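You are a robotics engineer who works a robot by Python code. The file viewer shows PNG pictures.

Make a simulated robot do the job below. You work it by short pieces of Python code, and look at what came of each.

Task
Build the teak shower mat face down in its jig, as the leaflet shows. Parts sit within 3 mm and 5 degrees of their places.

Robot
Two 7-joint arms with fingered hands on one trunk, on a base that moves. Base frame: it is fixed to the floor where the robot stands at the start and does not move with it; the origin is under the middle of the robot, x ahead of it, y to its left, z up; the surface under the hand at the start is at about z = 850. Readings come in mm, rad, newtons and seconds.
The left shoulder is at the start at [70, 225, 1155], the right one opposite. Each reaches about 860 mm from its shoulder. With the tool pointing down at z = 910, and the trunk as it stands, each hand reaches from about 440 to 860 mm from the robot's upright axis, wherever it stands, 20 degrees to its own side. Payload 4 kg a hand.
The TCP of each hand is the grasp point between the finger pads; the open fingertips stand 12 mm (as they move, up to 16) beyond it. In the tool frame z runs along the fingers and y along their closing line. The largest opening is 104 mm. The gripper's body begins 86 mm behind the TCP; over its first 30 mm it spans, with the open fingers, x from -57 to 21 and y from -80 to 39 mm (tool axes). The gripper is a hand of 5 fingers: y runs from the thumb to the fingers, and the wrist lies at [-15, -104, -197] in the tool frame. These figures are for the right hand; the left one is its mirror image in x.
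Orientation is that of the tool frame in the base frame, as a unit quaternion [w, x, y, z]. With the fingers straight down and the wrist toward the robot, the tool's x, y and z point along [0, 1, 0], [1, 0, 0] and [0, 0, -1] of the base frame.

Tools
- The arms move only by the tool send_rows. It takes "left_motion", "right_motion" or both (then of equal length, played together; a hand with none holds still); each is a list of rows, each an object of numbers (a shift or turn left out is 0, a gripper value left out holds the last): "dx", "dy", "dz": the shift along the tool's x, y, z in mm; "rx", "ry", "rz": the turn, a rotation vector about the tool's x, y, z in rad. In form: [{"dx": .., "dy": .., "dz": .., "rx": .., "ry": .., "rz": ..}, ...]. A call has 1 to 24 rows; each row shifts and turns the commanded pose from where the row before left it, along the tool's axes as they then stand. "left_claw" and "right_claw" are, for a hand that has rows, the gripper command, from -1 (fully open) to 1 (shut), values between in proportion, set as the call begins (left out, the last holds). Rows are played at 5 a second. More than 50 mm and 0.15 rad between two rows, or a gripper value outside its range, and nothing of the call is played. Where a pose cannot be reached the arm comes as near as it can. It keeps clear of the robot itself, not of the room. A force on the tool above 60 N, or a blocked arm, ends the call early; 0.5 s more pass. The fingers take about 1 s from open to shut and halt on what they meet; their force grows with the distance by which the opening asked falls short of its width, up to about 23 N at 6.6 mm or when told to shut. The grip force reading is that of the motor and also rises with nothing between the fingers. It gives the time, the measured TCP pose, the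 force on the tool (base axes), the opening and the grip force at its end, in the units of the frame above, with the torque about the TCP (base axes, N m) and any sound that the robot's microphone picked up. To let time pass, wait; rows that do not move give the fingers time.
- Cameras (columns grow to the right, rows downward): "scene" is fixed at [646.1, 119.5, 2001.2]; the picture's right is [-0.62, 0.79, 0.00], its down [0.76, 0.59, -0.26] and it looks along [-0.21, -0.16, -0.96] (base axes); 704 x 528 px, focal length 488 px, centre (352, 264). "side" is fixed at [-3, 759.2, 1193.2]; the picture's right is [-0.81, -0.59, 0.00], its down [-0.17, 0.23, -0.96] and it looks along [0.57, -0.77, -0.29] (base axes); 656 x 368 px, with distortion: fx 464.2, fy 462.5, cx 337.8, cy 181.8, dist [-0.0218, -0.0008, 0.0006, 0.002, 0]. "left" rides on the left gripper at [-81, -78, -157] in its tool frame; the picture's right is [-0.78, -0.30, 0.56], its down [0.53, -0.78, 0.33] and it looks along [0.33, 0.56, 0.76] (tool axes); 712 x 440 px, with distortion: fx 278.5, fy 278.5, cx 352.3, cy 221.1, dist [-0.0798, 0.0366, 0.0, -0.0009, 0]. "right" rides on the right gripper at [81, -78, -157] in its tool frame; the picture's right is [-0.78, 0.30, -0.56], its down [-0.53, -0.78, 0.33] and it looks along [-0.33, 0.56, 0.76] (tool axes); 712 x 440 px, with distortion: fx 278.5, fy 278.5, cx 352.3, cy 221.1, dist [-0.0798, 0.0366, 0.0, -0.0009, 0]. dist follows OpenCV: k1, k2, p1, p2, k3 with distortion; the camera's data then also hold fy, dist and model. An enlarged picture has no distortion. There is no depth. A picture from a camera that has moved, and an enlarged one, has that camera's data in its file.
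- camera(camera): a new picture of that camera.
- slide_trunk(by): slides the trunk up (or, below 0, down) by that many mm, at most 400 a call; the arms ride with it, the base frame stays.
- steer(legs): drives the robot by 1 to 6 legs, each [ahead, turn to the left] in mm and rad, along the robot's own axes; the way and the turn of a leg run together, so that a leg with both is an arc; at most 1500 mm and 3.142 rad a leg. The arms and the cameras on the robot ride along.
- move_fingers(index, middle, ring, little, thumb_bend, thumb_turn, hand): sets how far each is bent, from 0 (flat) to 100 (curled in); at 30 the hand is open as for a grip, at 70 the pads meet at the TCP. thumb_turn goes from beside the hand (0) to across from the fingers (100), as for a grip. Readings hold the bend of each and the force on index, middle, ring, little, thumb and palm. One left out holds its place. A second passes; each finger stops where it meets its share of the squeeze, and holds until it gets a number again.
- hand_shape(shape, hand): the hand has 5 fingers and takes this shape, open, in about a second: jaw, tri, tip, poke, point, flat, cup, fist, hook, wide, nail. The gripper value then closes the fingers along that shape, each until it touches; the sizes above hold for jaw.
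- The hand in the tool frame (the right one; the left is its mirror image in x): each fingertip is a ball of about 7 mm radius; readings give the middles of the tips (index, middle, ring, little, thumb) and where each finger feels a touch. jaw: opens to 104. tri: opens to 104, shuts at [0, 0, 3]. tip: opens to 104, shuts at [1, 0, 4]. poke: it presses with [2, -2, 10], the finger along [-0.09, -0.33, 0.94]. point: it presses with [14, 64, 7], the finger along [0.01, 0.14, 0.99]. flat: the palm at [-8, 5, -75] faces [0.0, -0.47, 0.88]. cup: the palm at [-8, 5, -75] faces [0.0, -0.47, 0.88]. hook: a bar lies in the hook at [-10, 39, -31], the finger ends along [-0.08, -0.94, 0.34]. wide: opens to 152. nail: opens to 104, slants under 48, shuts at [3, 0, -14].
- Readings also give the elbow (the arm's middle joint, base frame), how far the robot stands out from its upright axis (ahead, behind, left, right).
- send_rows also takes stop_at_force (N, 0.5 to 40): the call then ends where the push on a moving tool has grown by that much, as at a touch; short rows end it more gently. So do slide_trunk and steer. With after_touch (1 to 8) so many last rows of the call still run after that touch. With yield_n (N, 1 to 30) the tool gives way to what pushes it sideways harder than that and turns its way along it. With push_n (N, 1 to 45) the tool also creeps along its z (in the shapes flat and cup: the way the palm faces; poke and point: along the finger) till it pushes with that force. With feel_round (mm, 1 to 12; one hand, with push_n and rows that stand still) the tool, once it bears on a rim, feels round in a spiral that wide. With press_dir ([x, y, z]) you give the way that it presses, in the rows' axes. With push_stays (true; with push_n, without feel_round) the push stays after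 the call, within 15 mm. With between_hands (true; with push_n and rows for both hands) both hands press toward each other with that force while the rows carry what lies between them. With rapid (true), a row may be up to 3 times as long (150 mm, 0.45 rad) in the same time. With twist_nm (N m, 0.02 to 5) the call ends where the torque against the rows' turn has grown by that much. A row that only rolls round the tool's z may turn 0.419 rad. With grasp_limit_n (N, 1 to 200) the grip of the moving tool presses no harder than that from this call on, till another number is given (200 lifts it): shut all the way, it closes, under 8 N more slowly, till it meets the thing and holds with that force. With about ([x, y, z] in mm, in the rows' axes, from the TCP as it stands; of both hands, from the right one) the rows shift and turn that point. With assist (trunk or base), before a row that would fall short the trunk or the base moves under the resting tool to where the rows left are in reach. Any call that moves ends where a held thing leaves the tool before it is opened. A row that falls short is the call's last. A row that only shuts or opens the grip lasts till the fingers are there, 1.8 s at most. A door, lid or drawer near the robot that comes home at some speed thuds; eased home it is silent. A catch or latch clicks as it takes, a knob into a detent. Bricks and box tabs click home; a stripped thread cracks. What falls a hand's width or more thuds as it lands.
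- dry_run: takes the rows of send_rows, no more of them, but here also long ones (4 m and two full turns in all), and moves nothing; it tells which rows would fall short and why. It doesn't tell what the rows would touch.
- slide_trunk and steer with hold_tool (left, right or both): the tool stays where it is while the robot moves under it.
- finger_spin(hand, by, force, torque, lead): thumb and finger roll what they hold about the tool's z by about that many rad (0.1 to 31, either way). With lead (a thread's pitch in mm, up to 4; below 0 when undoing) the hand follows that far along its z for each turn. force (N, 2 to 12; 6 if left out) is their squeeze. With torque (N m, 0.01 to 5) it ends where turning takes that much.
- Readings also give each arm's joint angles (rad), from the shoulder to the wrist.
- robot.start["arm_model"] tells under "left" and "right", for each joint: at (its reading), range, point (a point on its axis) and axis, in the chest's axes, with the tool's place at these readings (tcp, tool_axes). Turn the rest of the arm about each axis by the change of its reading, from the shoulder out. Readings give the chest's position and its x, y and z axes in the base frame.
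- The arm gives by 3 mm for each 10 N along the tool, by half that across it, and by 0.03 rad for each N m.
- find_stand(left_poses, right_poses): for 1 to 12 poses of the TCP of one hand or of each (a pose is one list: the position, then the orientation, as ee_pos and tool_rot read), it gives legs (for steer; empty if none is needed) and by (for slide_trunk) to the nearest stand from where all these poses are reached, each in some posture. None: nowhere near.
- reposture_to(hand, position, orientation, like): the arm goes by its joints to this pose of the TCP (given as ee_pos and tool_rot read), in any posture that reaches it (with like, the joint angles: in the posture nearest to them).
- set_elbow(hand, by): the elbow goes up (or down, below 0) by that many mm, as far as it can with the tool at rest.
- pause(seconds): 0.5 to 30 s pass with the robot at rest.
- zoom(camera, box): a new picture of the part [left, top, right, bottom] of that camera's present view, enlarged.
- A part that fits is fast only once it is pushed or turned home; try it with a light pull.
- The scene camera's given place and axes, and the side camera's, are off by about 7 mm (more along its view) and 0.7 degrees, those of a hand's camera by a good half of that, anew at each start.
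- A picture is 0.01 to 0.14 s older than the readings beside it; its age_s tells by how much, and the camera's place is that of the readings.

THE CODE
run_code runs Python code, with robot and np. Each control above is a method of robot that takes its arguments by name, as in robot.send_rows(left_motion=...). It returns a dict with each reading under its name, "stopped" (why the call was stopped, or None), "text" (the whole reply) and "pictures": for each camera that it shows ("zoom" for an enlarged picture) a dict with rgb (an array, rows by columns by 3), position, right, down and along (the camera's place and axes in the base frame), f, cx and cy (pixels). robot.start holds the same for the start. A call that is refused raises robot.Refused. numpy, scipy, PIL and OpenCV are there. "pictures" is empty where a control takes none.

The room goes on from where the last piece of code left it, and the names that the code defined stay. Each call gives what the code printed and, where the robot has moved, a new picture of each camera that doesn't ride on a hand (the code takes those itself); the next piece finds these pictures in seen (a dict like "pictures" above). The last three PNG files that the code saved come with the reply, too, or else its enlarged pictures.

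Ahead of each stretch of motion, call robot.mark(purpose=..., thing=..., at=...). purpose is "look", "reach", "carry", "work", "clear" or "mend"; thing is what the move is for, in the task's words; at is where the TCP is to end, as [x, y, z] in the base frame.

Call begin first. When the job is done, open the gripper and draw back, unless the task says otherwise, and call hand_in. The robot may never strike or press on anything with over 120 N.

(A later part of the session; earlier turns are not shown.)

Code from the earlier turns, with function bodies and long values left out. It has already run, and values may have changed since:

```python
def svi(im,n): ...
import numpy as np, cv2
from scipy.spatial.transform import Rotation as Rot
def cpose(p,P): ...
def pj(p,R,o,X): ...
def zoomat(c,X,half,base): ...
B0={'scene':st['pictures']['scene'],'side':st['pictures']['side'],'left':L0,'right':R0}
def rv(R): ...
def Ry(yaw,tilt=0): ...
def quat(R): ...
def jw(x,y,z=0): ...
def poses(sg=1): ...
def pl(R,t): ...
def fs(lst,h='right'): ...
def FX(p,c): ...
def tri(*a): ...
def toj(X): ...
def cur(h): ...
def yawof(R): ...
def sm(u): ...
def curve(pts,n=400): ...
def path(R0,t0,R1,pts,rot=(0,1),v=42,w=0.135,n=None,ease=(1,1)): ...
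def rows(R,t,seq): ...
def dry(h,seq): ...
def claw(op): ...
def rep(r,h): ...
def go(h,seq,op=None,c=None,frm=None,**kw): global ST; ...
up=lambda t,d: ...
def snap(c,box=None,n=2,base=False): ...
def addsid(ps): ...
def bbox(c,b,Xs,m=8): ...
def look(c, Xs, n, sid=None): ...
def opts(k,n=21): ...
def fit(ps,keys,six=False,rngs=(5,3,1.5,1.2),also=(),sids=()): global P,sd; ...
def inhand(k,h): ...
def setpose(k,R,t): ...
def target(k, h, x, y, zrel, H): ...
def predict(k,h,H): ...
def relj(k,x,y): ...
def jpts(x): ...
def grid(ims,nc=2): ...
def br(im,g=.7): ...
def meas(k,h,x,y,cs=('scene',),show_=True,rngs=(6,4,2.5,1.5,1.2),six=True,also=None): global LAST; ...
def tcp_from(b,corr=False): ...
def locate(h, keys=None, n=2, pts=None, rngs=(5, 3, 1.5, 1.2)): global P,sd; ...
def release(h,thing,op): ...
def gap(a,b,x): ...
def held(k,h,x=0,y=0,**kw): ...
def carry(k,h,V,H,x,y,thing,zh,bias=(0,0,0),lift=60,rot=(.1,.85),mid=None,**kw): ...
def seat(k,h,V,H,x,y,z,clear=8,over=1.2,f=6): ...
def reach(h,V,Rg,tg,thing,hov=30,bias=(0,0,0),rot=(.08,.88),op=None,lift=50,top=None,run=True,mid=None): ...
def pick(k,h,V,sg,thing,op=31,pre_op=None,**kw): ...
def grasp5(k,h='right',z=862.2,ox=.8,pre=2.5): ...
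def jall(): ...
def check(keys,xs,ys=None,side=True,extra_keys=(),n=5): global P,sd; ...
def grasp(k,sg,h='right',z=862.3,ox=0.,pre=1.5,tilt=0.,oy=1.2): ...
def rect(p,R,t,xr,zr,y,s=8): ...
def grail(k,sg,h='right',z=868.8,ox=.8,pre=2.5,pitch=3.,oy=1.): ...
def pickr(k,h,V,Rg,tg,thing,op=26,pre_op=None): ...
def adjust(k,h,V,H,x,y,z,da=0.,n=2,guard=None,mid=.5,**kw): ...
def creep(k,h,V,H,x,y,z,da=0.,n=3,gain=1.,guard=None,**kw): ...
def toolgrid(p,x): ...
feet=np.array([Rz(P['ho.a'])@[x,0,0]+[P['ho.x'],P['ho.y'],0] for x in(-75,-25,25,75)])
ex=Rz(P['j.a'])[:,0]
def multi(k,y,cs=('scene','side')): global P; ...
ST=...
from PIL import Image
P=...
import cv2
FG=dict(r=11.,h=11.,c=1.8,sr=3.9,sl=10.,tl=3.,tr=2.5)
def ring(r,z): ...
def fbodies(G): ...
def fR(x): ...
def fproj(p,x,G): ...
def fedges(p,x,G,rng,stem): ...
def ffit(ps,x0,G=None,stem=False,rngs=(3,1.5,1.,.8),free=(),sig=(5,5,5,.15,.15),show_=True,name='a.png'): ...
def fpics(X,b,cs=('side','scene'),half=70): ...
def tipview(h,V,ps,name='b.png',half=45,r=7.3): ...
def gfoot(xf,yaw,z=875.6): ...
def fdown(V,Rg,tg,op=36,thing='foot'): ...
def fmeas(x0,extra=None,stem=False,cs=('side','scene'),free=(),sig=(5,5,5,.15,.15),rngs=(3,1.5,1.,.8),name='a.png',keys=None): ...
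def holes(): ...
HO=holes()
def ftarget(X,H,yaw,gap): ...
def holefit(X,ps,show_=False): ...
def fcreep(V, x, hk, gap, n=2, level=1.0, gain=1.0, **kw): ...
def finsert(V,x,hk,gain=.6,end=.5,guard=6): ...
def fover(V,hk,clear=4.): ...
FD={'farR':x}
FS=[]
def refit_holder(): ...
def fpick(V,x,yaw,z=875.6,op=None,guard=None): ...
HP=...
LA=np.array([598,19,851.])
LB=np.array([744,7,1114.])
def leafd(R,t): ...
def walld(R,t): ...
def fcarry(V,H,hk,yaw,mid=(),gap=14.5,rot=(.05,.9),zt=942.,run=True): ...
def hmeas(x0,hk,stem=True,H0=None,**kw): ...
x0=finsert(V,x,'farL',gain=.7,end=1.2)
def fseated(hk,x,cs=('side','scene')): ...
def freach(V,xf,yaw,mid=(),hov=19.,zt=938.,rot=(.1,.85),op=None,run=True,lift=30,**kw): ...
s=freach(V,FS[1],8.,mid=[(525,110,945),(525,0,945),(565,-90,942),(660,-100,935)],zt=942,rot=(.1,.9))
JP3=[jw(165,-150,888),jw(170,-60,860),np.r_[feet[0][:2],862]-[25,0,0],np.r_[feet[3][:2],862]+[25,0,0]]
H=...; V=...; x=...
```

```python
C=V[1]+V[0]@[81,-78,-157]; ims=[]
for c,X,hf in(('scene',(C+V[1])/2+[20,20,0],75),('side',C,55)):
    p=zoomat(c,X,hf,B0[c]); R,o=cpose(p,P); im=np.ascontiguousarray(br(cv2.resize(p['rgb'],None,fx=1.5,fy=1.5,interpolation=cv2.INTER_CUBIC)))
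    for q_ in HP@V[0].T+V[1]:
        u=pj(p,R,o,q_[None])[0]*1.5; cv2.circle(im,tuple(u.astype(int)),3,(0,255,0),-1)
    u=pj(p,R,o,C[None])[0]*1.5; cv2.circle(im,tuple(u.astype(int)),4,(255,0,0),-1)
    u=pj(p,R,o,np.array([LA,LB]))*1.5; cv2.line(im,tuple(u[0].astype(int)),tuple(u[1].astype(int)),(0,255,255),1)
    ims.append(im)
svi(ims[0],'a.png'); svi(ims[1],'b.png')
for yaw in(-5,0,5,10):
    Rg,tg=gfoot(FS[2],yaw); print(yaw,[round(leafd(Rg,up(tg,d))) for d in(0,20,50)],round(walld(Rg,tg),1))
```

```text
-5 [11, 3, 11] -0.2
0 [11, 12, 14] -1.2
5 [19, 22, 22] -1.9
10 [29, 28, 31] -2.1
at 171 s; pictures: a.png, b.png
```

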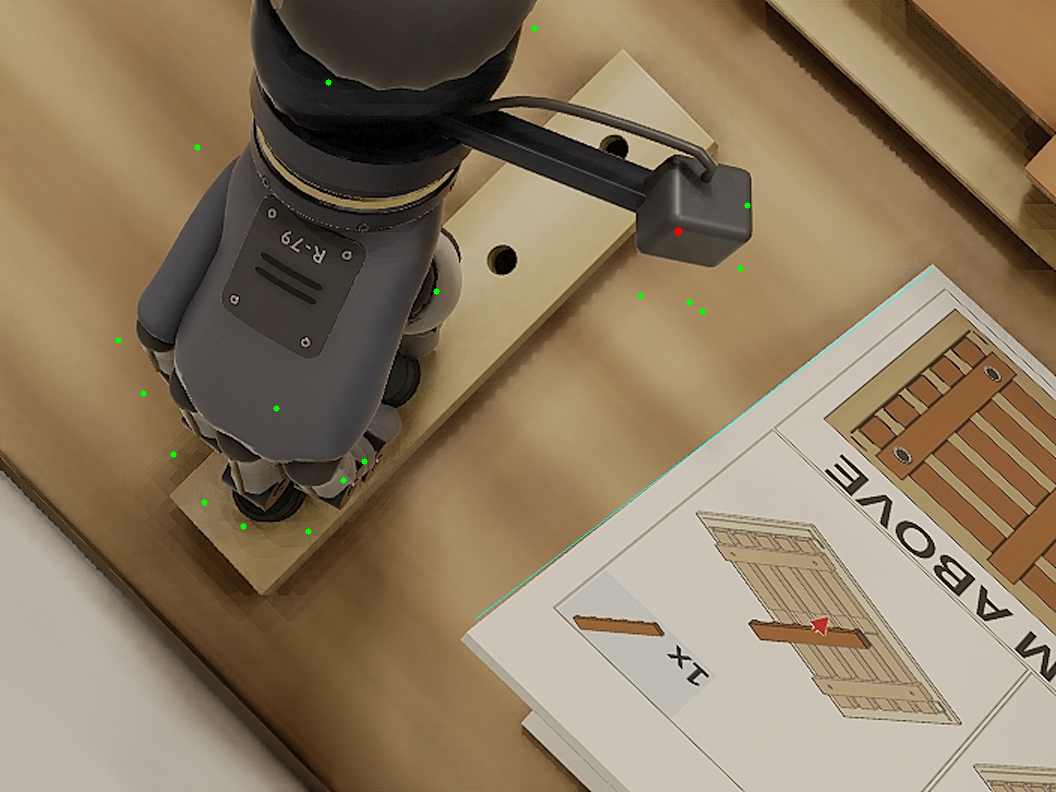

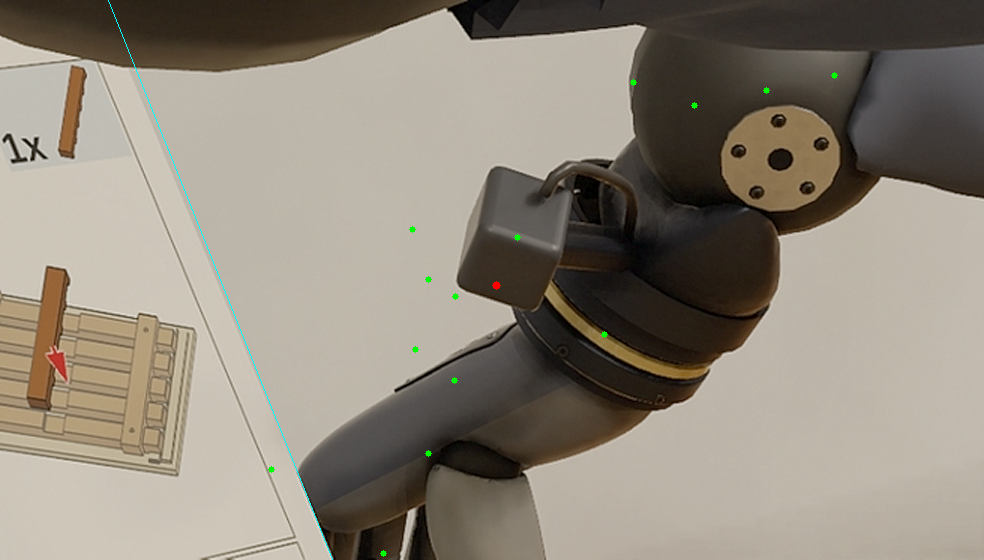

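```python
Hn=(Rot.from_rotvec([.03,0,0]).as_matrix()@np.diag([1,-1,-1.]),np.array([-3.4,3.0,13.9]))
x0=fcarry(V,Hn,'nearL',55.,mid=[(600,-85,950),(450,60,950)],gap=16.5)
if x0 is not None: V,x,H=hmeas(x0,'nearL',H0=Hn)
```

```text
19 [282.8 216.3 918.3] every row is in reach
right fi leaflet 41 wall 48
right t=175.1 stop: None pos [285.2 214.  917.4] yaw 54.83 z-axis [ 0.019  0.026 -0.999] F [0.5, -0.1, 0.8] M [0.02, -0.03, 0.0] open 20.5 ff [4.2, 2.2, 0.0, 0.0, 6.0, 0.1] {}
n 300 med 0.26 p80 0.71
right_190.0=-1.13(0.60), right_190.1=-0.09(0.64), right_190.2=0.45(0.53), right_190.3=-0.01(0.13), right_190.4=-0.11(0.13), right_190.5=0.05(0.10)
vision tcp [283.6 216.5 917.8] 54.86 read [285.2 214.  917.4]
foot [288.3  217.31 904.24] tilt deg [-0. -0.] sd [0.05 0.05 0.06] [0.6 0.4] n [39, 59, 1] med 0.46 {}
in hand [-3.35  2.87 13.68] axis [ 0.001  0.034 -0.999]
tip - hole [0.76 0.18 6.32] base - hole [ 0.76  0.19 16.22]
at 175 s; pictures: scene, side, a.png
```

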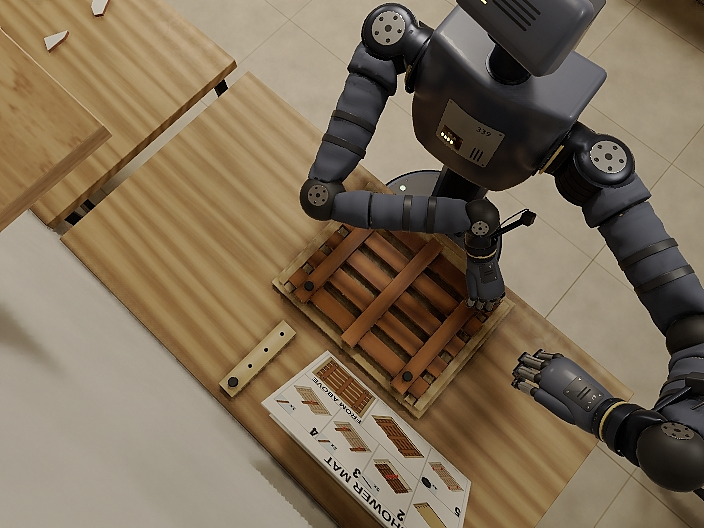

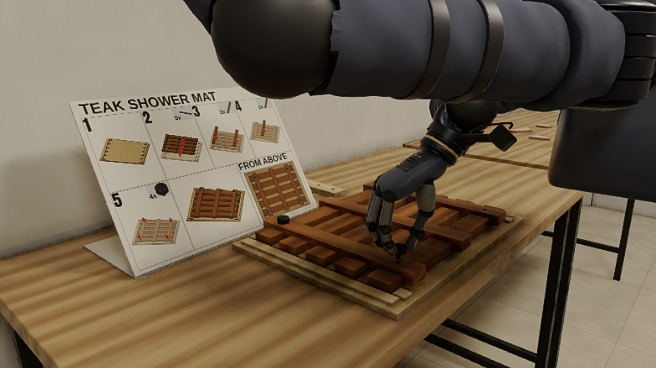

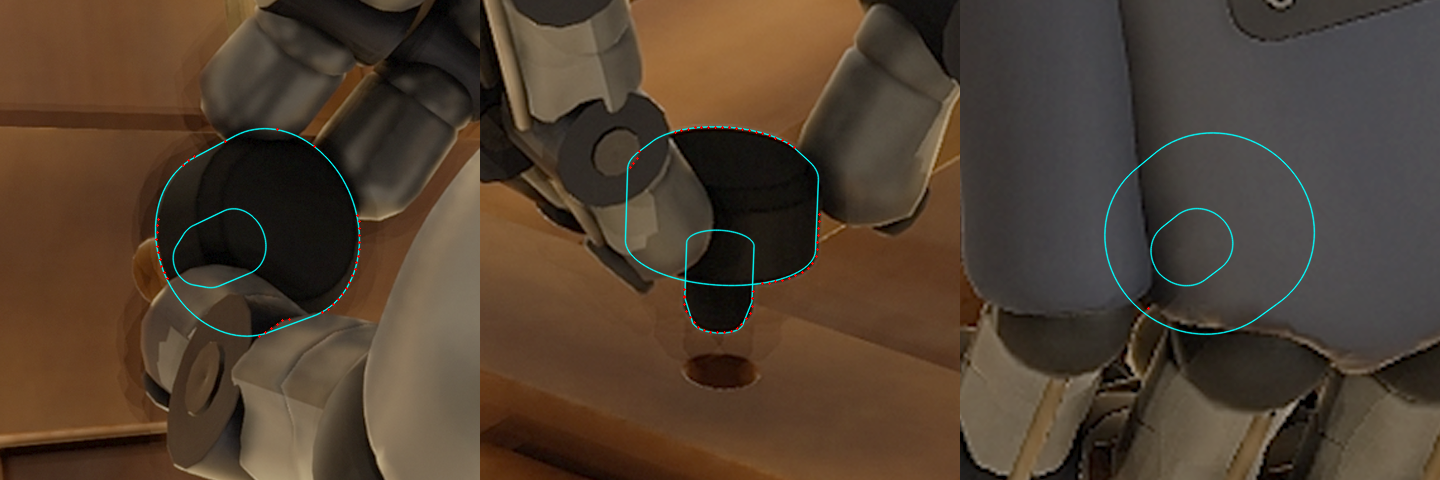

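```python
def fplace(V,x,H,hk,gain=.8):
    x0=fcreep(V,x,hk,11.0,level=0.,gain=gain)
    V,x,H=hmeas(x0,hk,H0=H,name='b.png')
    tip=x[:3]+fR(x)@[0,0,-FG['sl']]-HO[hk]
    if np.linalg.norm(tip[:2])>1.3 or abs(ST['right_contact_force'][2])>2.5: return V,x,H,False
    x0=finsert(V,x,hk,gain=.6,end=1.1)
    V,x,H=hmeas(x0,hk,stem=False,H0=H,name='c.png')
    if x[2]-HO[hk][2]>3.5: return V,x,H,False
    release('right','foot',36); fseated(hk,np.r_[HO[hk],0,0]); return V,x,H,True
V,x,H,ok=fplace(V,x,H,'nearL'); print(ok)
```

```text
right t=176.0 stop: None pos [285.  213.5 912.4] yaw 54.83 z-axis [ 0.017  0.028 -0.999] F [-0.3, 0.7, 0.0] M [0.04, 0.0, -0.02] open 20.5 ff [4.3, 2.2, 0.1, 0.0, 6.1, 0.0] {}
n 293 med 0.20 p80 0.79
right_191.0=-1.00(0.59), right_191.1=-1.48(0.63), right_191.2=0.87(0.54), right_191.3=0.10(0.13), right_191.4=-0.09(0.13), right_191.5=0.04(0.10)
vision tcp [282.8 215.5 913.6] 54.94 read [285.  213.5 912.4]
foot [287.54 216.46 900.13] tilt deg [ 1.1 -1. ] sd [0.05 0.07 0.07] [0.6 0.4] n [31, 55, 2] med 0.26 {}
in hand [-3.33  3.1  13.61] axis [ 0.004  0.006 -1.   ]
tip - hole [ 0.17 -0.46  2.22] base - hole [-0.   -0.66 12.12]
right t=177.3 stop: None pos [284.2 215.1 902.5] yaw 54.83 z-axis [ 0.02   0.029 -0.999] F [0.3, -0.2, 1.2] M [0.01, -0.02, -0.01] open 19.0 ff [3.3, 3.1, 0.0, 0.0, 5.9, 0.0] {}
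[[3.5, 11.1, 4.3], [-8.3, 10.7, 3.7], None, None, [0.8, -6.5, 2.6]] []
n 473 med 0.26 p80 0.70
right_192.0=-0.55(0.52), right_192.1=-1.17(0.56), right_192.2=0.74(0.45), right_192.3=0.07(0.13), right_192.4=-0.09(0.12), right_192.5=-0.01(0.09)
vision tcp [282.  216.4 902.6] 54.98 read [284.2 215.1 902.5]
foot [286.98 216.94 889.07] tilt deg [-0.5 -2. ] sd [0.08 0.06 0.06] [0.5 0.7] n [25, 32, 1] med 0.18 {}
in hand [-3.77  2.89 13.66] axis [ 0.034  0.022 -0.999]
tip - hole [-0.21 -0.27 -8.83] base - hole [-0.56 -0.18  1.06]
right t=178.8 stop: None pos [283.9 215.2 902.4] yaw 55.08 z-axis [ 0.018  0.03  -0.999] F [0.4, 0.3, -0.4] M [0.0, 0.0, 0.01] open 36.0 ff [0.0, 0.0, 0.0, 0.0, 0.0, 0.0] {}
foot [286.99 216.93 888.08] tilt deg [-4.8 -2.6] sd [0.24 0.44 0.24] [0.8 0.7] n [60, 0] med 0.38 {}
nearL off [-0.55 -0.19  0.07]
True
at 179 s; pictures: scene, side, b.png, c.png, a.png
```

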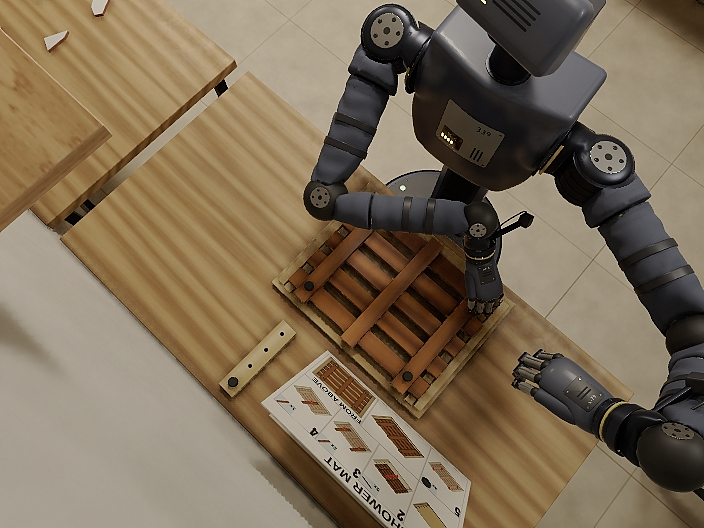

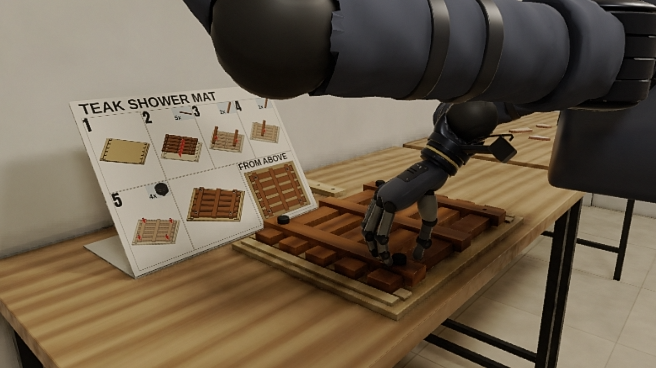

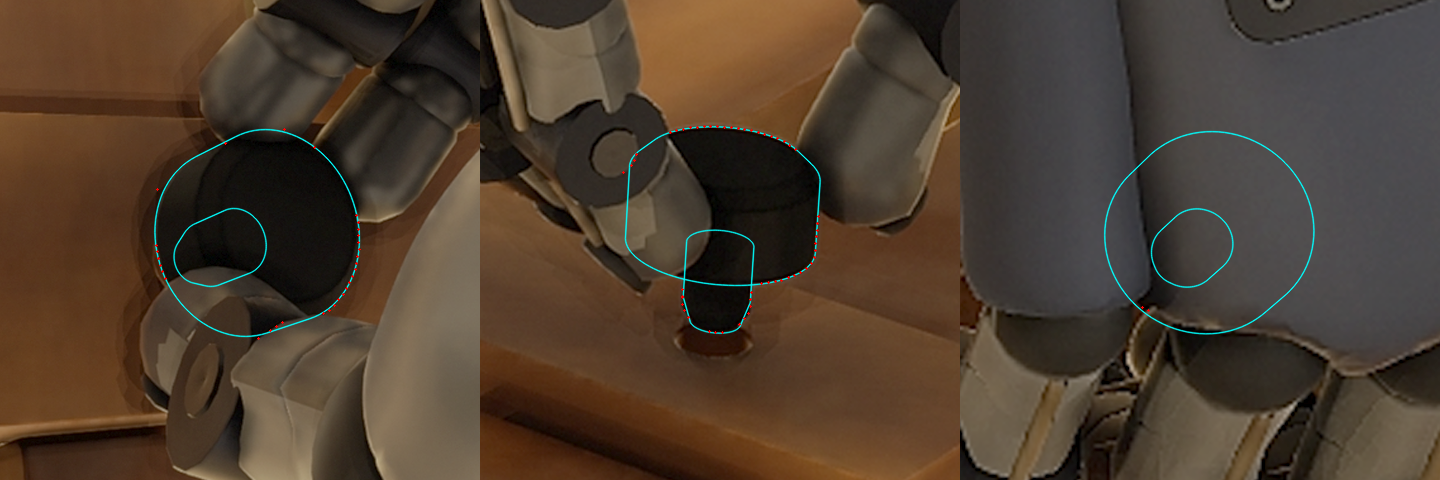

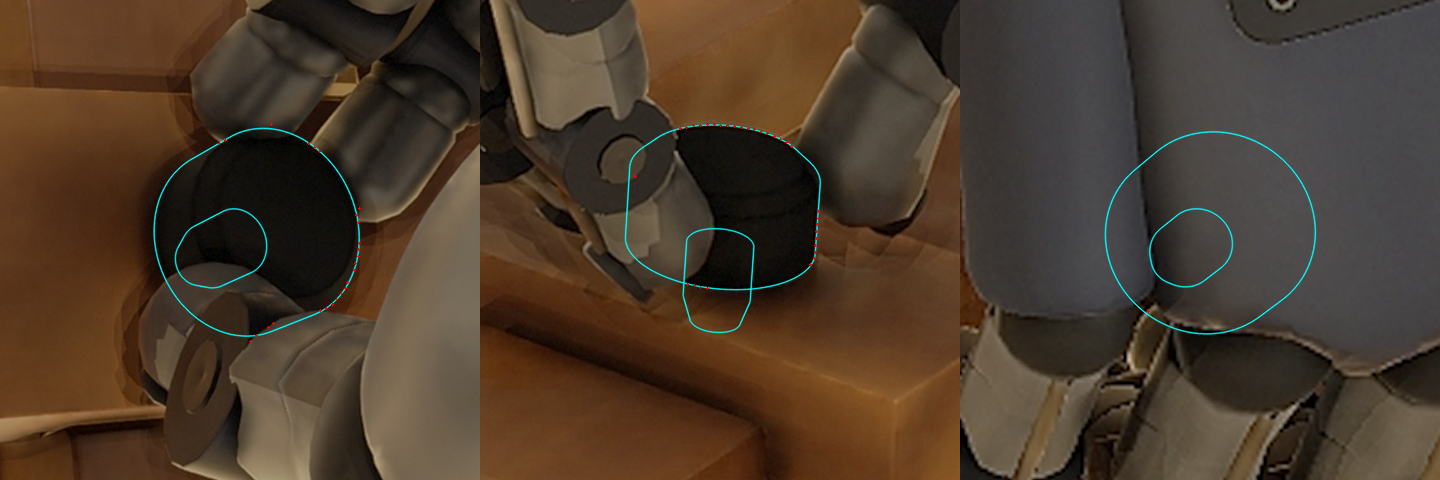

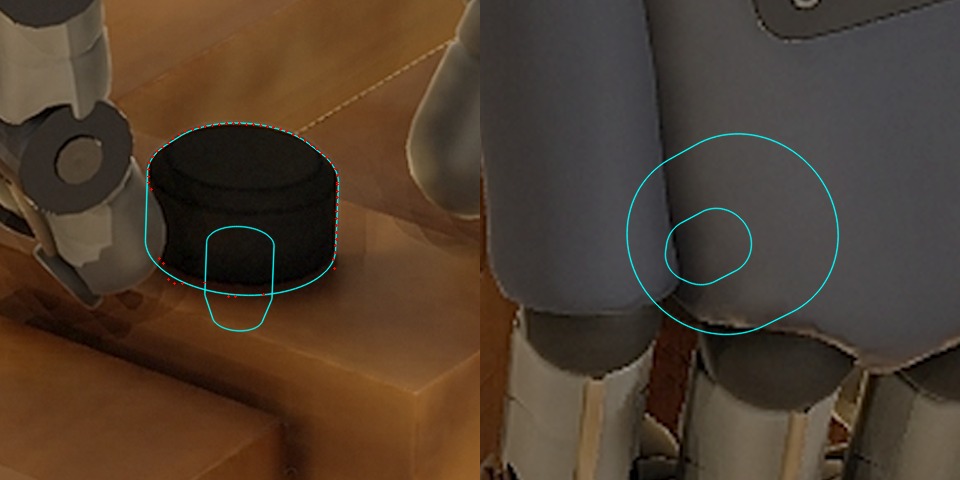

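```python
refit_holder()
FS[2],_=ffit([zoomat('scene',FS[2][:3],59,B0['scene'])],FS[2],sig=(5,5,.02,.002,.002),show_=False); print(toj(FS[2][:3]))
HOFF=np.array([-3.3,3.3,0.])
Rg,tg=gfoot(FS[2],2.)
def lin(a,b,n): return [(Rot.from_rotvec(rv(b[0]@a[0].T)*u).as_matrix()@a[0],a[1]+(b[1]-a[1])*u) for u in np.linspace(0,1,n+1)[1:]]
s1=[(V[0],up(V[1],40))]+lin((V[0],up(V[1],40)),(Ry(15),np.array([600,-90,945.])),3)+[(Rg,up(tg,50)),(Rg,tg),(Rg,up(tg,60)),(Rg,np.array([600,-100,948.]))]
for yaw in(-90,-75,-60,-45,100,110,120):
    Rt,tt=ftarget(HO['nearR'],Hn,yaw,0)
    m=(Ry(yaw*.85),np.array([370,-90,948.]))
    seq=s1+lin(s1[-1],m,6)+lin(m,(Rt,up(tt,40)),5)+[(Rt,up(tt,16)),(Rt,tt)]
    d=robot.dry_run(right_motion=rows(*V,seq))['text']; print(yaw,len(seq),'ok' if d.startswith('every') else d[:420].replace('\n',' '))
print(ST['chest position'],ST['right_joint angles'],[j['range'] for j in robot.start['arm_model']['right']['joints']] if 'joints' in robot.start['arm_model']['right'] else '')
```

```text
n 94 med 0.14 p80 0.19
ho.x=708.35(0.30), ho.y=-95.64(0.20), ho.a=-6.38(0.20)
foot [ 783.08 -103.92  862.  ] tilt deg [-0.1 -0. ] sd [0.03 0.03 0.02] [0.1 0.1] n [94] med 0.23 {}
[ 395.70962191 -129.08543615  861.99779003]
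-90 21 right hand would fall short: row 16, 17, 18, 19, 20, 21 (row 16: the arm would meet the robot's body; short by 19.0 mm and 0.035 rad; another posture of the arm reaches the last pose; with assist the robot looks for a place from which the rows are in reach) right fingertips at the last pose, as now bent (base frame): [[274.0, -107.0, 899.0], [256.0, -107.0, 899.0], [240.0, -108.0, 902.0], [225.0, -109.0, 915.0], [268
-75 21 right hand would fall short: row 16, 17, 18, 19, 20, 21 (row 16: the arm would meet the robot's body; short by 9.0 mm and 0.017 rad; another posture of the arm reaches the last pose; with assist the robot looks for a place from which the rows are in reach) right fingertips at the last pose, as now bent (base frame): [[279.0, -103.0, 899.0], [262.0, -108.0, 899.0], [246.0, -113.0, 902.0], [232.0, -118.0, 915.0], [260.
-60 21 right hand would fall short: row 16, 17, 18, 19, 20, 21 (row 16: joint 6, 7 at its end (1 is at the shoulder); short by 8.0 mm and 0.017 rad; the last pose is in reach with the trunk moved by -50.0 mm; with assist the robot looks for a place from which the rows are in reach) right fingertips at the last pose, as now bent (base frame): [[283.0, -99.0, 899.0], [268.0, -108.0, 899.0], [254.0, -117.0, 902.0], [242.0, -12
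-45 21 right hand would fall short: row 18, 19, 20, 21 (row 18: joint 6, 7 at its end (1 is at the shoulder); short by 19.0 mm and 0.017 rad; the last pose is in reach with the trunk moved by 150.0 mm; with assist the robot looks for a place from which the rows are in reach) right fingertips at the last pose, as now bent (base frame): [[286.0, -94.0, 899.0], [274.0, -106.0, 899.0], [263.0, -118.0, 902.0], [253.0, -130.0, 91
100 21 ok
110 21 ok
120 21 ok
[0.6, 0.3, 1187.4] [1.133, -0.129, -1.616, 1.97, 0.565, -1.435, 1.105]
at 179 s; pictures: scene, side, 1172_zoom.png, 1174_zoom.png, 1175_zoom.png
```

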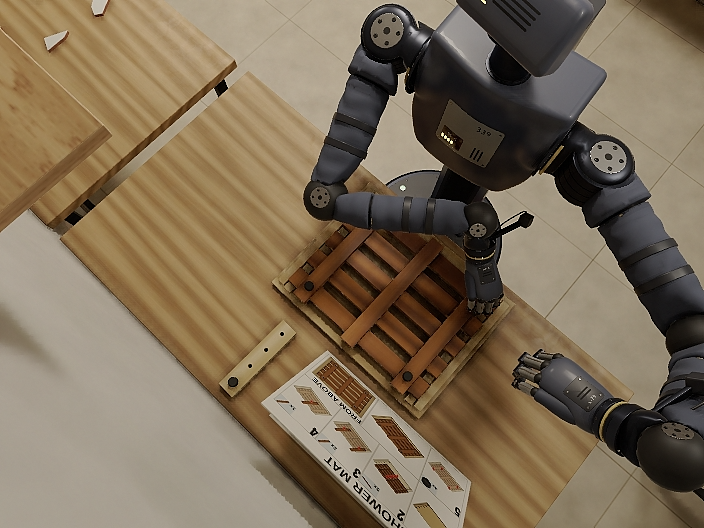

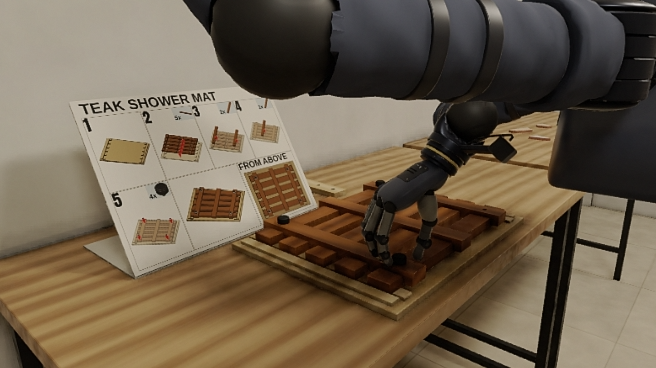

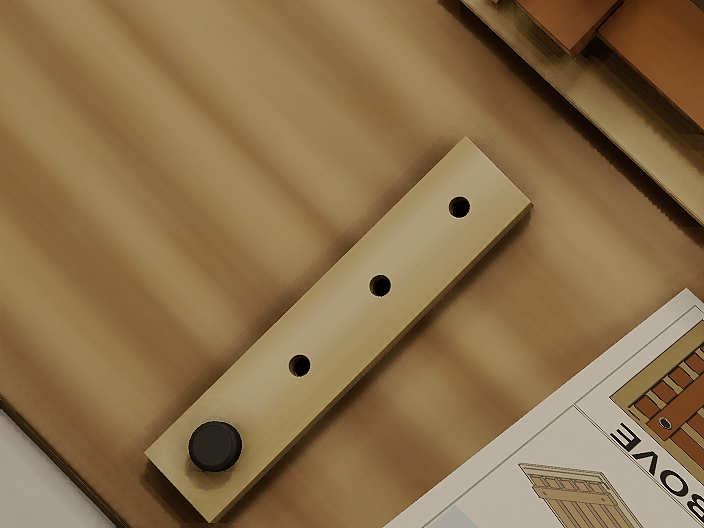

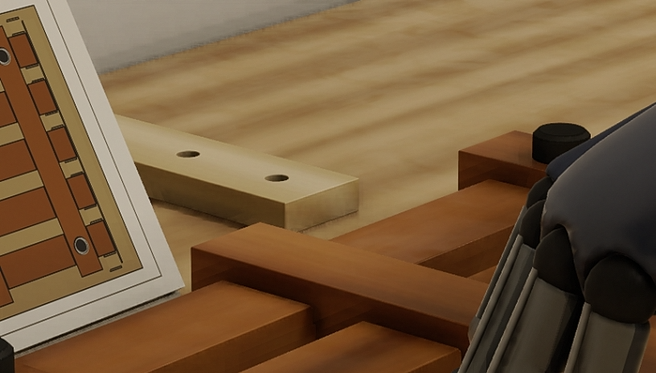

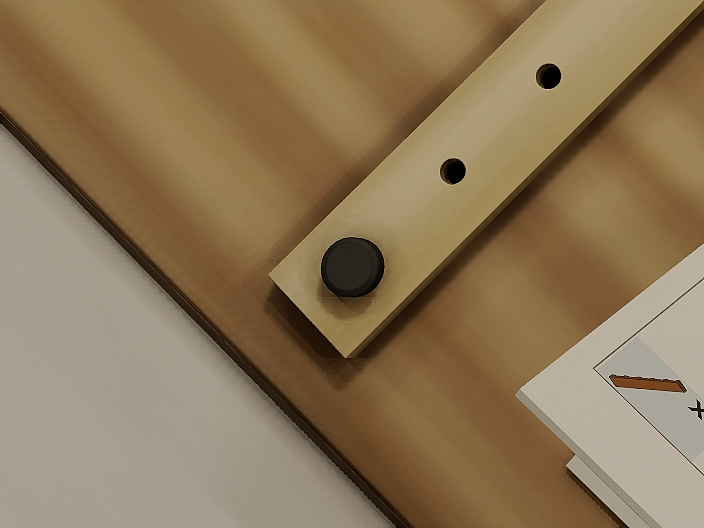

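```python
xs_=FS[2].copy(); xs_[:3]-=ex*12
s=freach(V,xs_,3.,mid=[(450,50,945),(590,-100,942),(690,-112,932)],zt=940,hov=22,rot=(.15,.97),op=31)
JP4=[jw(170,-60,860),np.r_[feet[0][:2],862]-[25,0,0],np.r_[feet[3][:2],862]+[25,0,0],np.r_[feet[2][:2],862]]
if s:
    V,x,H=fmeas(FS[2],JP4,sig=(5,5,.05,.002,.002),cs=('scene',))
    p=zoomat('scene',V[1]+[-10,30,90],90,B0['scene']); svi(br(cv2.resize(p['rgb'],None,fx=1.5,fy=1.5,interpolation=cv2.INTER_CUBIC)),'b.png')
    Image.fromarray(FB['rgb']).save('c.png'); print(ST['right_fingertips'])
    fseated_=ffit([zoomat(c,up(HO['nearL'],5),{'side':55,'scene':59}[c],B0[c]) for c in('side','scene')],np.r_[HO['nearL'],0,0],sig=(.4,.4,5,.05,.05),show_=False); print(fseated_[0][:3]-HO['nearL'])
```

```text
18 [767.7 -99.8 897.6] every row is in reach
right fi leaflet 18 wall 10
[[282, 216, 913], [295, 204, 935], [323, 175, 940], [352, 147, 941], [381, 118, 942], [410, 89, 943], [439, 60, 944], [467, 30, 944], [495, 1, 944], [524, -27, 943], [555, -55, 942], [587, -79, 941], [623, -98, 938], [663, -107, 935], [703, -108, 932], [743, -104, 926], [766, -100, 908], [768, -100, 898]]
right t=182.8 stop: None pos [ 768.1 -104.7  895.8] yaw 2.84 z-axis [-0.006 -0.    -1.   ] F [-0.5, 0.6, -0.3] M [0.03, 0.0, 0.01] open 31.1 ff [0.0, 0.1, 0.1, 0.1, 0.0, 0.1] {}
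n 22 med 0.06 p80 0.12
right_195.0=-0.68(0.75), right_195.1=0.48(0.89), right_195.2=-0.03(1.37), right_195.3=-0.03(0.16), right_195.4=-0.03(0.16), right_195.5=0.01(0.16)
vision tcp [ 767.8 -103.   895.9] 2.86 read [ 768.1 -104.7  895.8]
foot [ 783.17 -104.03  862.15] tilt deg [-0.1  0.1] sd [0.05 0.04 0.11] [0.1 0.1] n [90, 41] med 0.32 {}
in hand [-1.74 15.45 33.64] axis [-0.002 -0.005 -1.   ]
[[6.3, 22.0, 3.8], [-10.1, 21.9, 3.0], [-28.4, 23.0, 1.4], [-42.1, 24.7, -11.9], [-0.2, -22.4, 3.4]]
foot [287.11 216.83 888.15] tilt deg [-0.4 -1.8] sd [0.04 0.05 0.05] [0.4 0.6] n [74, 53] med 0.26 {}
[-0.42712953 -0.28562023  0.1416168 ]
at 183 s; pictures: scene, side, a.png, b.png, c.png
```

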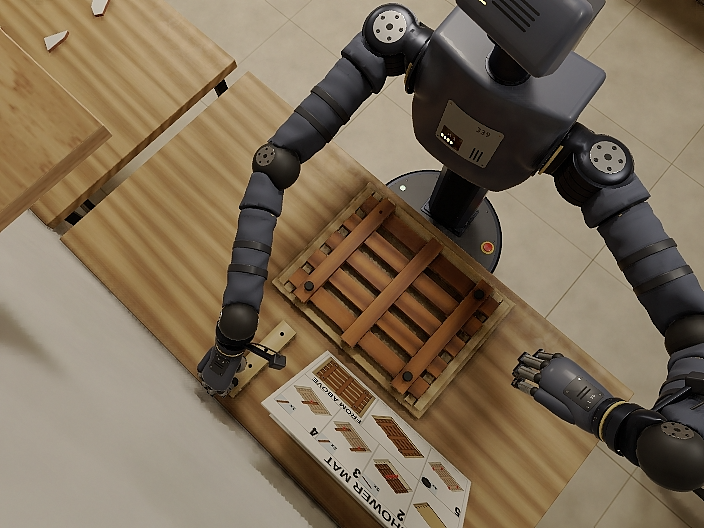

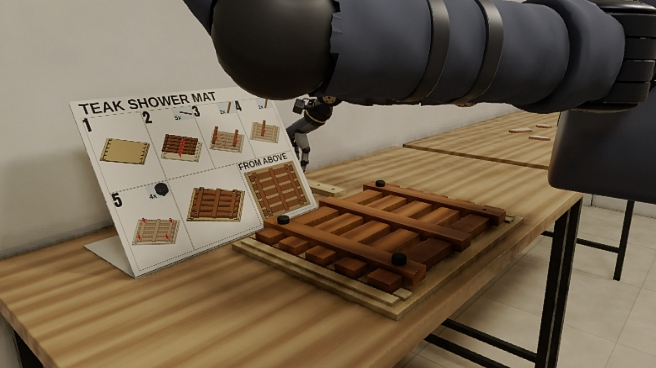

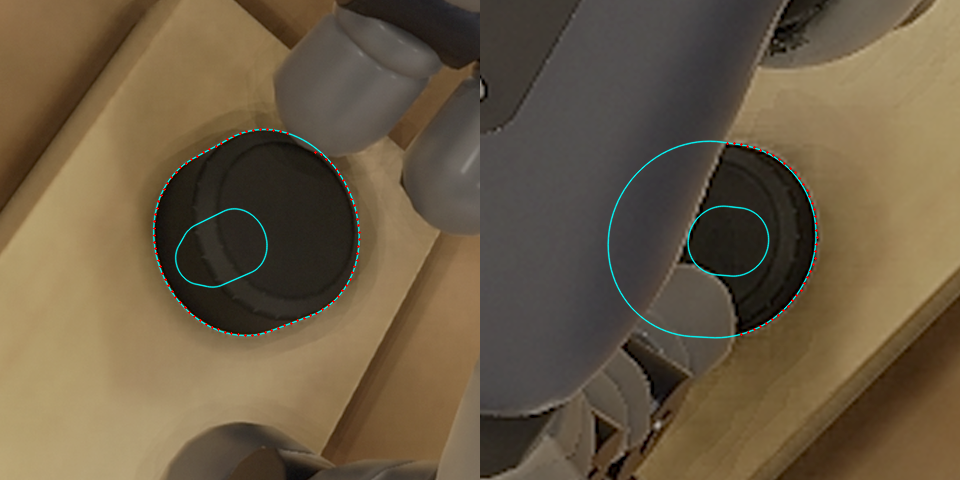

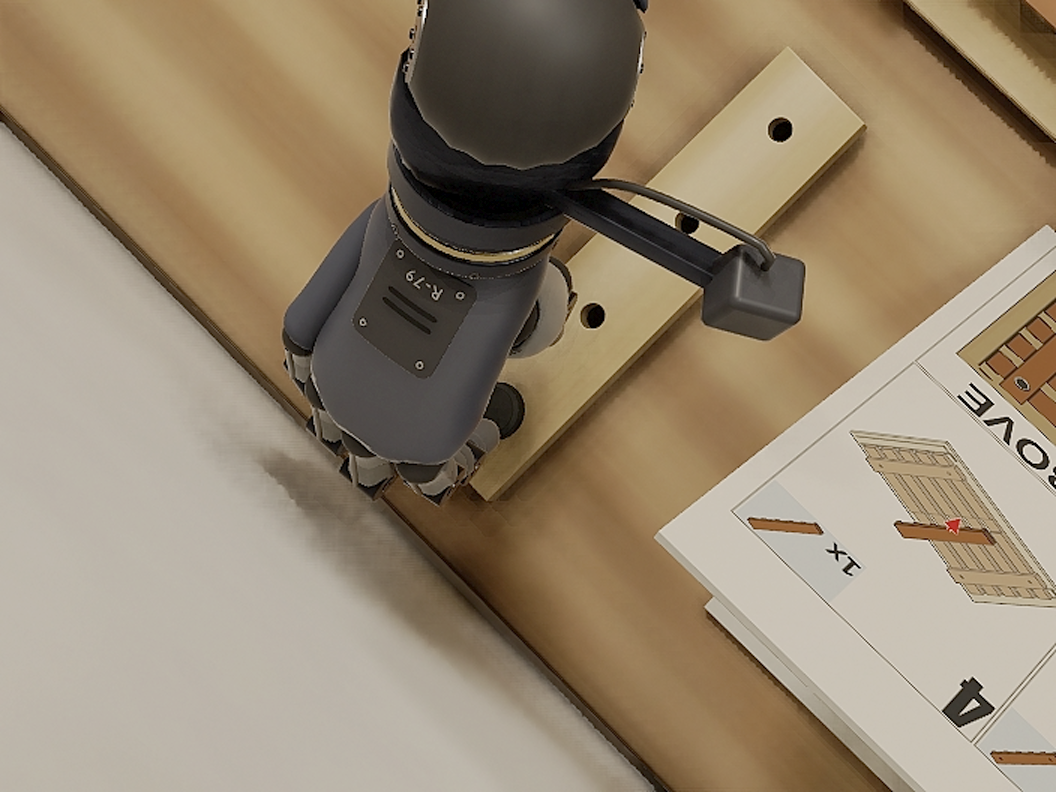

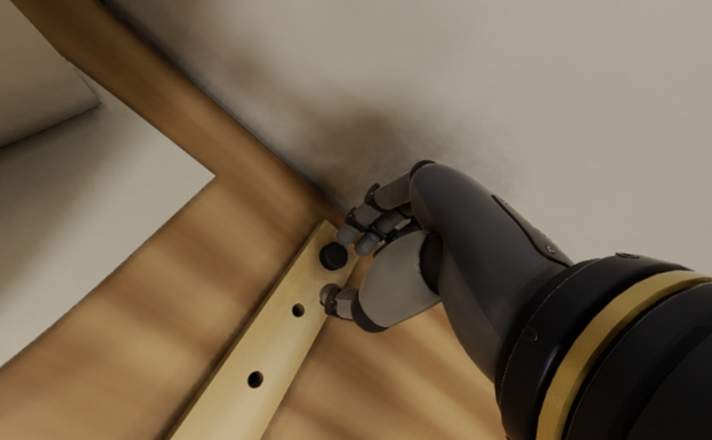

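```python
HOFF=np.array([-3.0,3.0,0.]); Rg,tg=gfoot(x,3.)
go('right',[(Rg,up(tg,17)-ex*3),(Rg,up(tg,12)),(Rg,up(tg,4)),(Rg,tg)],frm=V,stop_at_force=5); print(ST.get('right_touch'))
V,x,H=fmeas(x,JP4,sig=(5,5,.05,.002,.002),cs=('scene',))
if abs(H[1][2]-14.5)<1.5 and abs(H[1][1]-3)<2 and abs(H[1][0]+3)<2:
    go('right',[cur('right')],op=12,grasp_limit_n=10); print(ST['right_fingertips'],ST.get('right_touch'))
    V,x,H=fmeas(x,JP4,cs=('scene',),name='b.png')
```

```text
right t=184.5 stop: None pos [ 781.2 -100.6  876.5] yaw 3.24 z-axis [ 0.001  0.004 -1.   ] F [0.5, -0.3, 0.1] M [0.0, -0.01, 0.0] open 31.1 ff [0.1, 0.0, 0.1, 0.0, 0.4, 0.0] {}
[None, None, None, None, [4.1, -26.7, 11.8]]
n 18 med 0.07 p80 0.22
right_196.0=-0.30(0.76), right_196.1=0.30(0.95), right_196.2=0.10(1.39), right_196.3=-0.01(0.16), right_196.4=-0.01(0.16), right_196.5=0.01(0.17)
vision tcp [780.4 -98.5 877.1] 3.25 read [ 781.2 -100.6  876.5]
foot [ 782.98 -104.    862.22] tilt deg [-0.  0.] sd [0.04 0.04 0.08] [0.1 0.1] n [94, 34] med 0.24 {}
in hand [-5.66  2.25 14.88] axis [ 0.003  0.003 -1.   ]
at 184 s; pictures: scene, side, a.png
```

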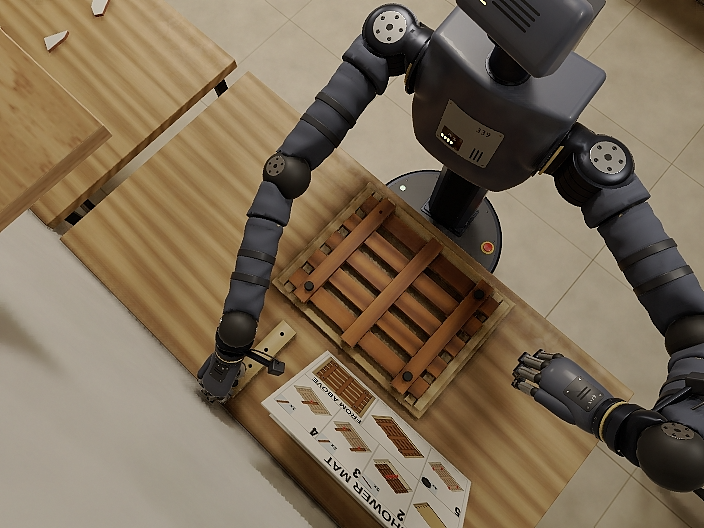

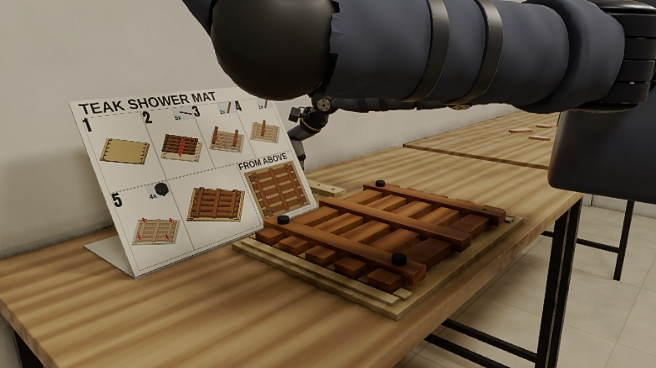

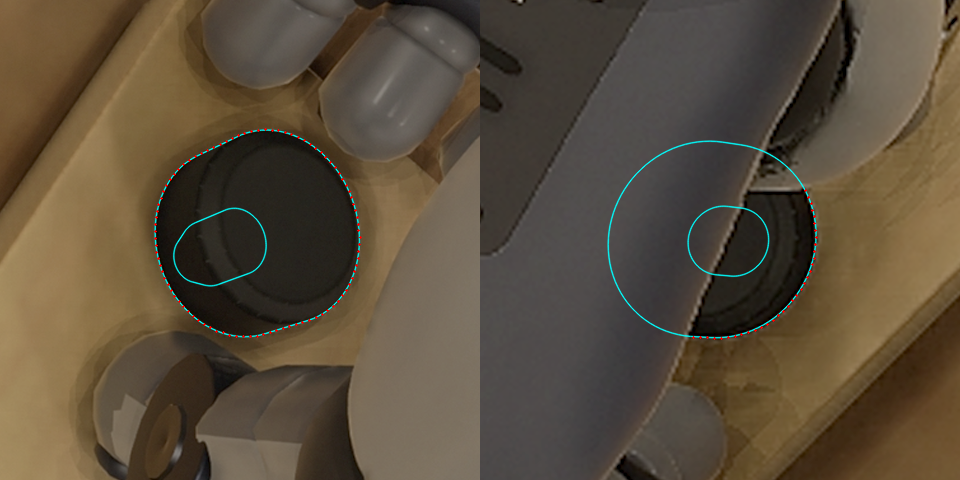

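```python
go('right',[(V[0],V[1]+V[0]@[-2.0,-.4,.8])],frm=V)
V,x,H=fmeas(x,JP4,sig=(5,5,.05,.002,.002),cs=('scene',))
if abs(H[1][2]-14.5)<1.5 and abs(H[1][1]-3)<2 and abs(H[1][0]+3)<2:
    go('right',[cur('right')],op=12,grasp_limit_n=10); print(ST['right_fingertips'],ST.get('right_touch'))
    V,x,H=fmeas(x,JP4,cs=('scene',),name='b.png')
```

```text
right t=185.2 stop: None pos [ 781.3 -100.9  875.6] yaw 3.24 z-axis [ 0.003  0.006 -1.   ] F [-0.6, 0.9, 2.0] M [0.02, 0.01, -0.01] open 31.0 ff [0.5, 0.0, 0.0, 0.1, 1.3, 0.0] {}
n 21 med 0.13 p80 0.68
right_197.0=0.34(0.73), right_197.1=0.44(0.91), right_197.2=0.15(1.38), right_197.3=-0.02(0.16), right_197.4=0.02(0.16), right_197.5=-0.00(0.17)
vision tcp [779.3 -99.9 877.4] 3.19 read [ 781.3 -100.9  875.6]
foot [ 782.51 -104.04  862.2 ] tilt deg [ 0.  -0.2] sd [0.04 0.03 0.05] [0.1 0.3] n [94, 38] med 0.57 {}
in hand [-4.34  2.97 15.21] axis [ 0.003 -0.    -1.   ]
right t=185.9 stop: None pos [ 781.6 -101.3  876. ] yaw 3.24 z-axis [ 0.003  0.006 -1.   ] F [0.8, 0.5, 2.7] M [0.01, 0.01, 0.0] open 16.8 ff [2.6, 0.3, 0.0, 0.0, 2.1, 0.0] {}
[[5.5, 15.8, 4.9], [-11.5, 16.1, 3.8], [-28.0, 13.9, 0.5], [-42.5, 15.2, -11.1], [0.2, -17.5, 4.2]] [[7.3, 13.8, 9.3], None, None, None, [2.6, -17.5, 10.4]]
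n 21 med 0.11 p80 0.18
right_198.0=0.37(0.73), right_198.1=0.35(0.91), right_198.2=0.08(1.37), right_198.3=-0.01(0.16), right_198.4=0.02(0.16), right_198.5=-0.00(0.17)
vision tcp [ 779.7 -100.2  878. ] 3.18 read [ 781.6 -101.3  876. ]
foot [ 782.63 -104.2   862.43] tilt deg [ 1.4 -5. ] sd [0.1  0.07 0.16] [0.9 1. ] n [45, 28] med 0.50 {}
in hand [-4.17  2.65 15.61] axis [-0.017 -0.085 -0.996]
at 186 s; pictures: scene, side, a.png, b.png
```

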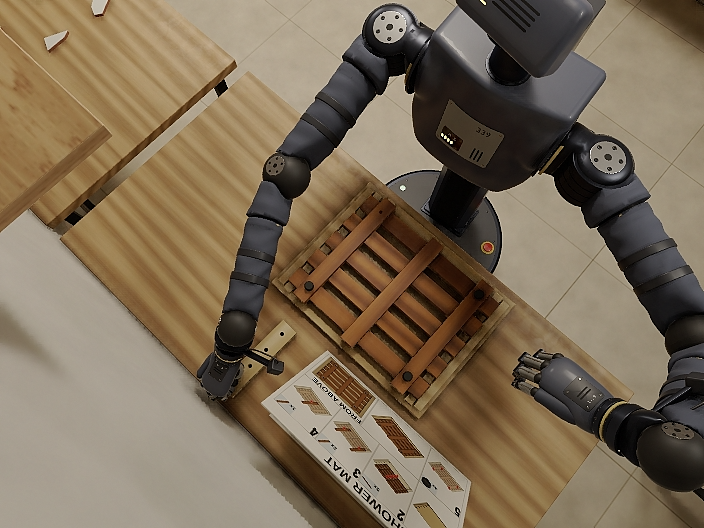

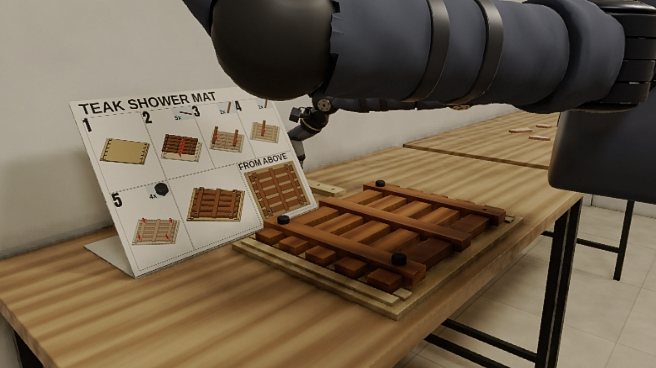

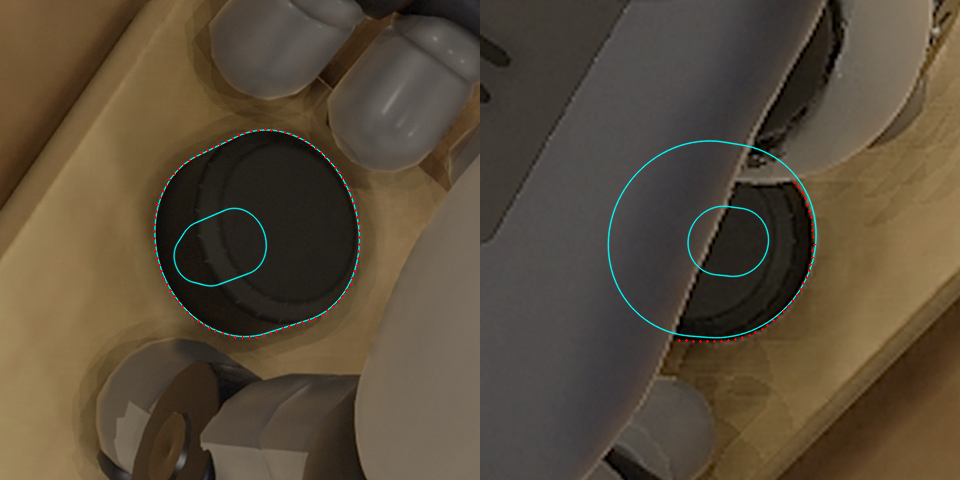

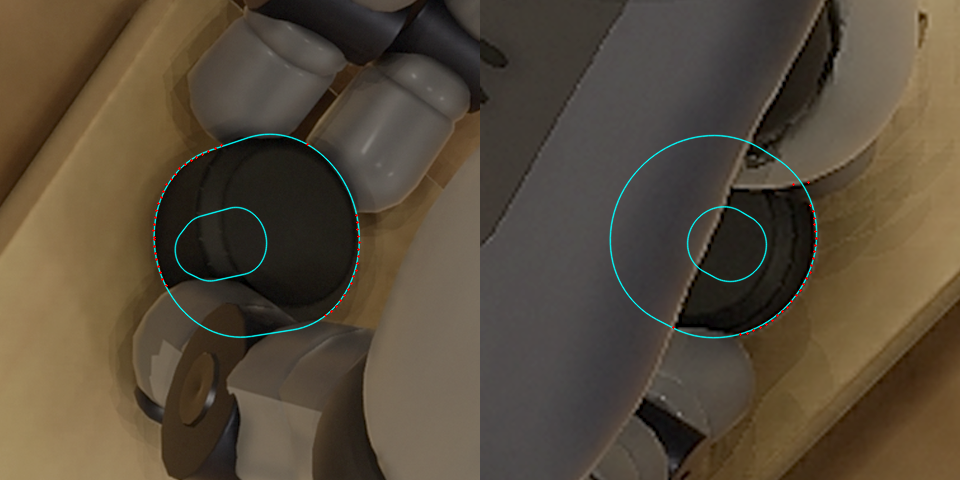

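```python
r=robot.camera(camera='right'); print([k for k in r if k.startswith('right')]); print({k:r[k] for k in r if k.startswith('right') and any(s in k for s in('finger','touch','open','force'))}); print(r['text'][:300]); print(ST['text'][-900:])
```

```text
[]
{}
taken
_rot: [-0.001, 0.687, 0.727, 0.003]
right_contact_force: [0.8, 0.5, 2.7]
right_mean force: [-0.22, 0.24, 2.67]
right_moment: [0.01, 0.01, 0.0]
right_opening: 16.8
right_gripper_force: 3.9
right_shape: jaw
right_bend: [63.0, 63.0, 65.0, 65.0, 63.0, 100.0]
right_finger forces: [2.6, 0.3, 0.0, 0.0, 2.1, 0.0]
right_fingertips: [[5.5, 15.8, 4.9], [-11.5, 16.1, 3.8], [-28.0, 13.9, 0.5], [-42.5, 15.2, -11.1], [0.2, -17.5, 4.2]]
right_touch: [[7.3, 13.8, 9.3], -, -, -, [2.6, -17.5, 10.4]]
right_joint angles: [1.304, 0.096, -1.257, 0.56, 0.902, -0.899, 0.492]
right_elbow: [386.8, -238.7, 1106.8]
right joints allow a turn about the tool's z of: [0.524, -0.349]
trunk travel left (down, up): [-683.0, 257.0]
robot x, y, heading: [-1.5, 1.0, 0.007]
stands out: [837.0, 270.0, 582.0, 312.0]
chest position: [-0.8, -1.0, 1185.2]
chest axes: [[1.0, 0.0, 0.0002], [0.0, 1.0, -0.0003], [-0.0002, 0.0003, 1.0]]
at 186 s; pictures: none, as the robot has not moved
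```

```python
go('right',[cur('right')],op=8,grasp_limit_n=10); print(ST['right_fingertips'],ST.get('right_touch'),ST['right_gripper_force'])
V,x,H=fmeas(np.r_[x[:3],0,0],JP4,cs=('scene',),name='b.png',sig=(5,5,5,.03,.03))
```

```text
right t=186.9 stop: None pos [ 781.5 -101.1  875.3] yaw 3.24 z-axis [ 0.003  0.006 -1.   ] F [0.2, 0.6, 2.5] M [0.01, -0.02, 0.01] open 17.2 ff [5.2, 2.1, 0.1, 0.0, 7.5, 0.0] {}
[[5.7, 13.8, 4.4], [-11.2, 16.2, 2.9], [-28.4, 11.5, 1.0], [-41.5, 12.0, -12.1], [-0.3, -15.1, 2.0]] [[4.3, 11.2, 5.3], [-9.8, 11.4, 2.9], None, None, [-0.4, -11.9, 5.4]] 7.8
n 20 med 0.10 p80 0.21
right_199.0=0.31(0.73), right_199.1=0.33(0.91), right_199.2=0.16(1.37), right_199.3=-0.01(0.16), right_199.4=0.01(0.16), right_199.5=-0.00(0.17)
vision tcp [ 779.5 -100.1  877.1] 3.20 read [ 781.5 -101.1  875.3]
foot [ 782.35 -104.35  862.43] tilt deg [ 1.2 -3.4] sd [0.11 0.08 0.16] [0.6 1. ] n [44, 27] med 0.55 {}
in hand [-4.48  2.53 14.69] axis [-0.015 -0.057 -0.998]
at 187 s; pictures: scene, side, b.png
```

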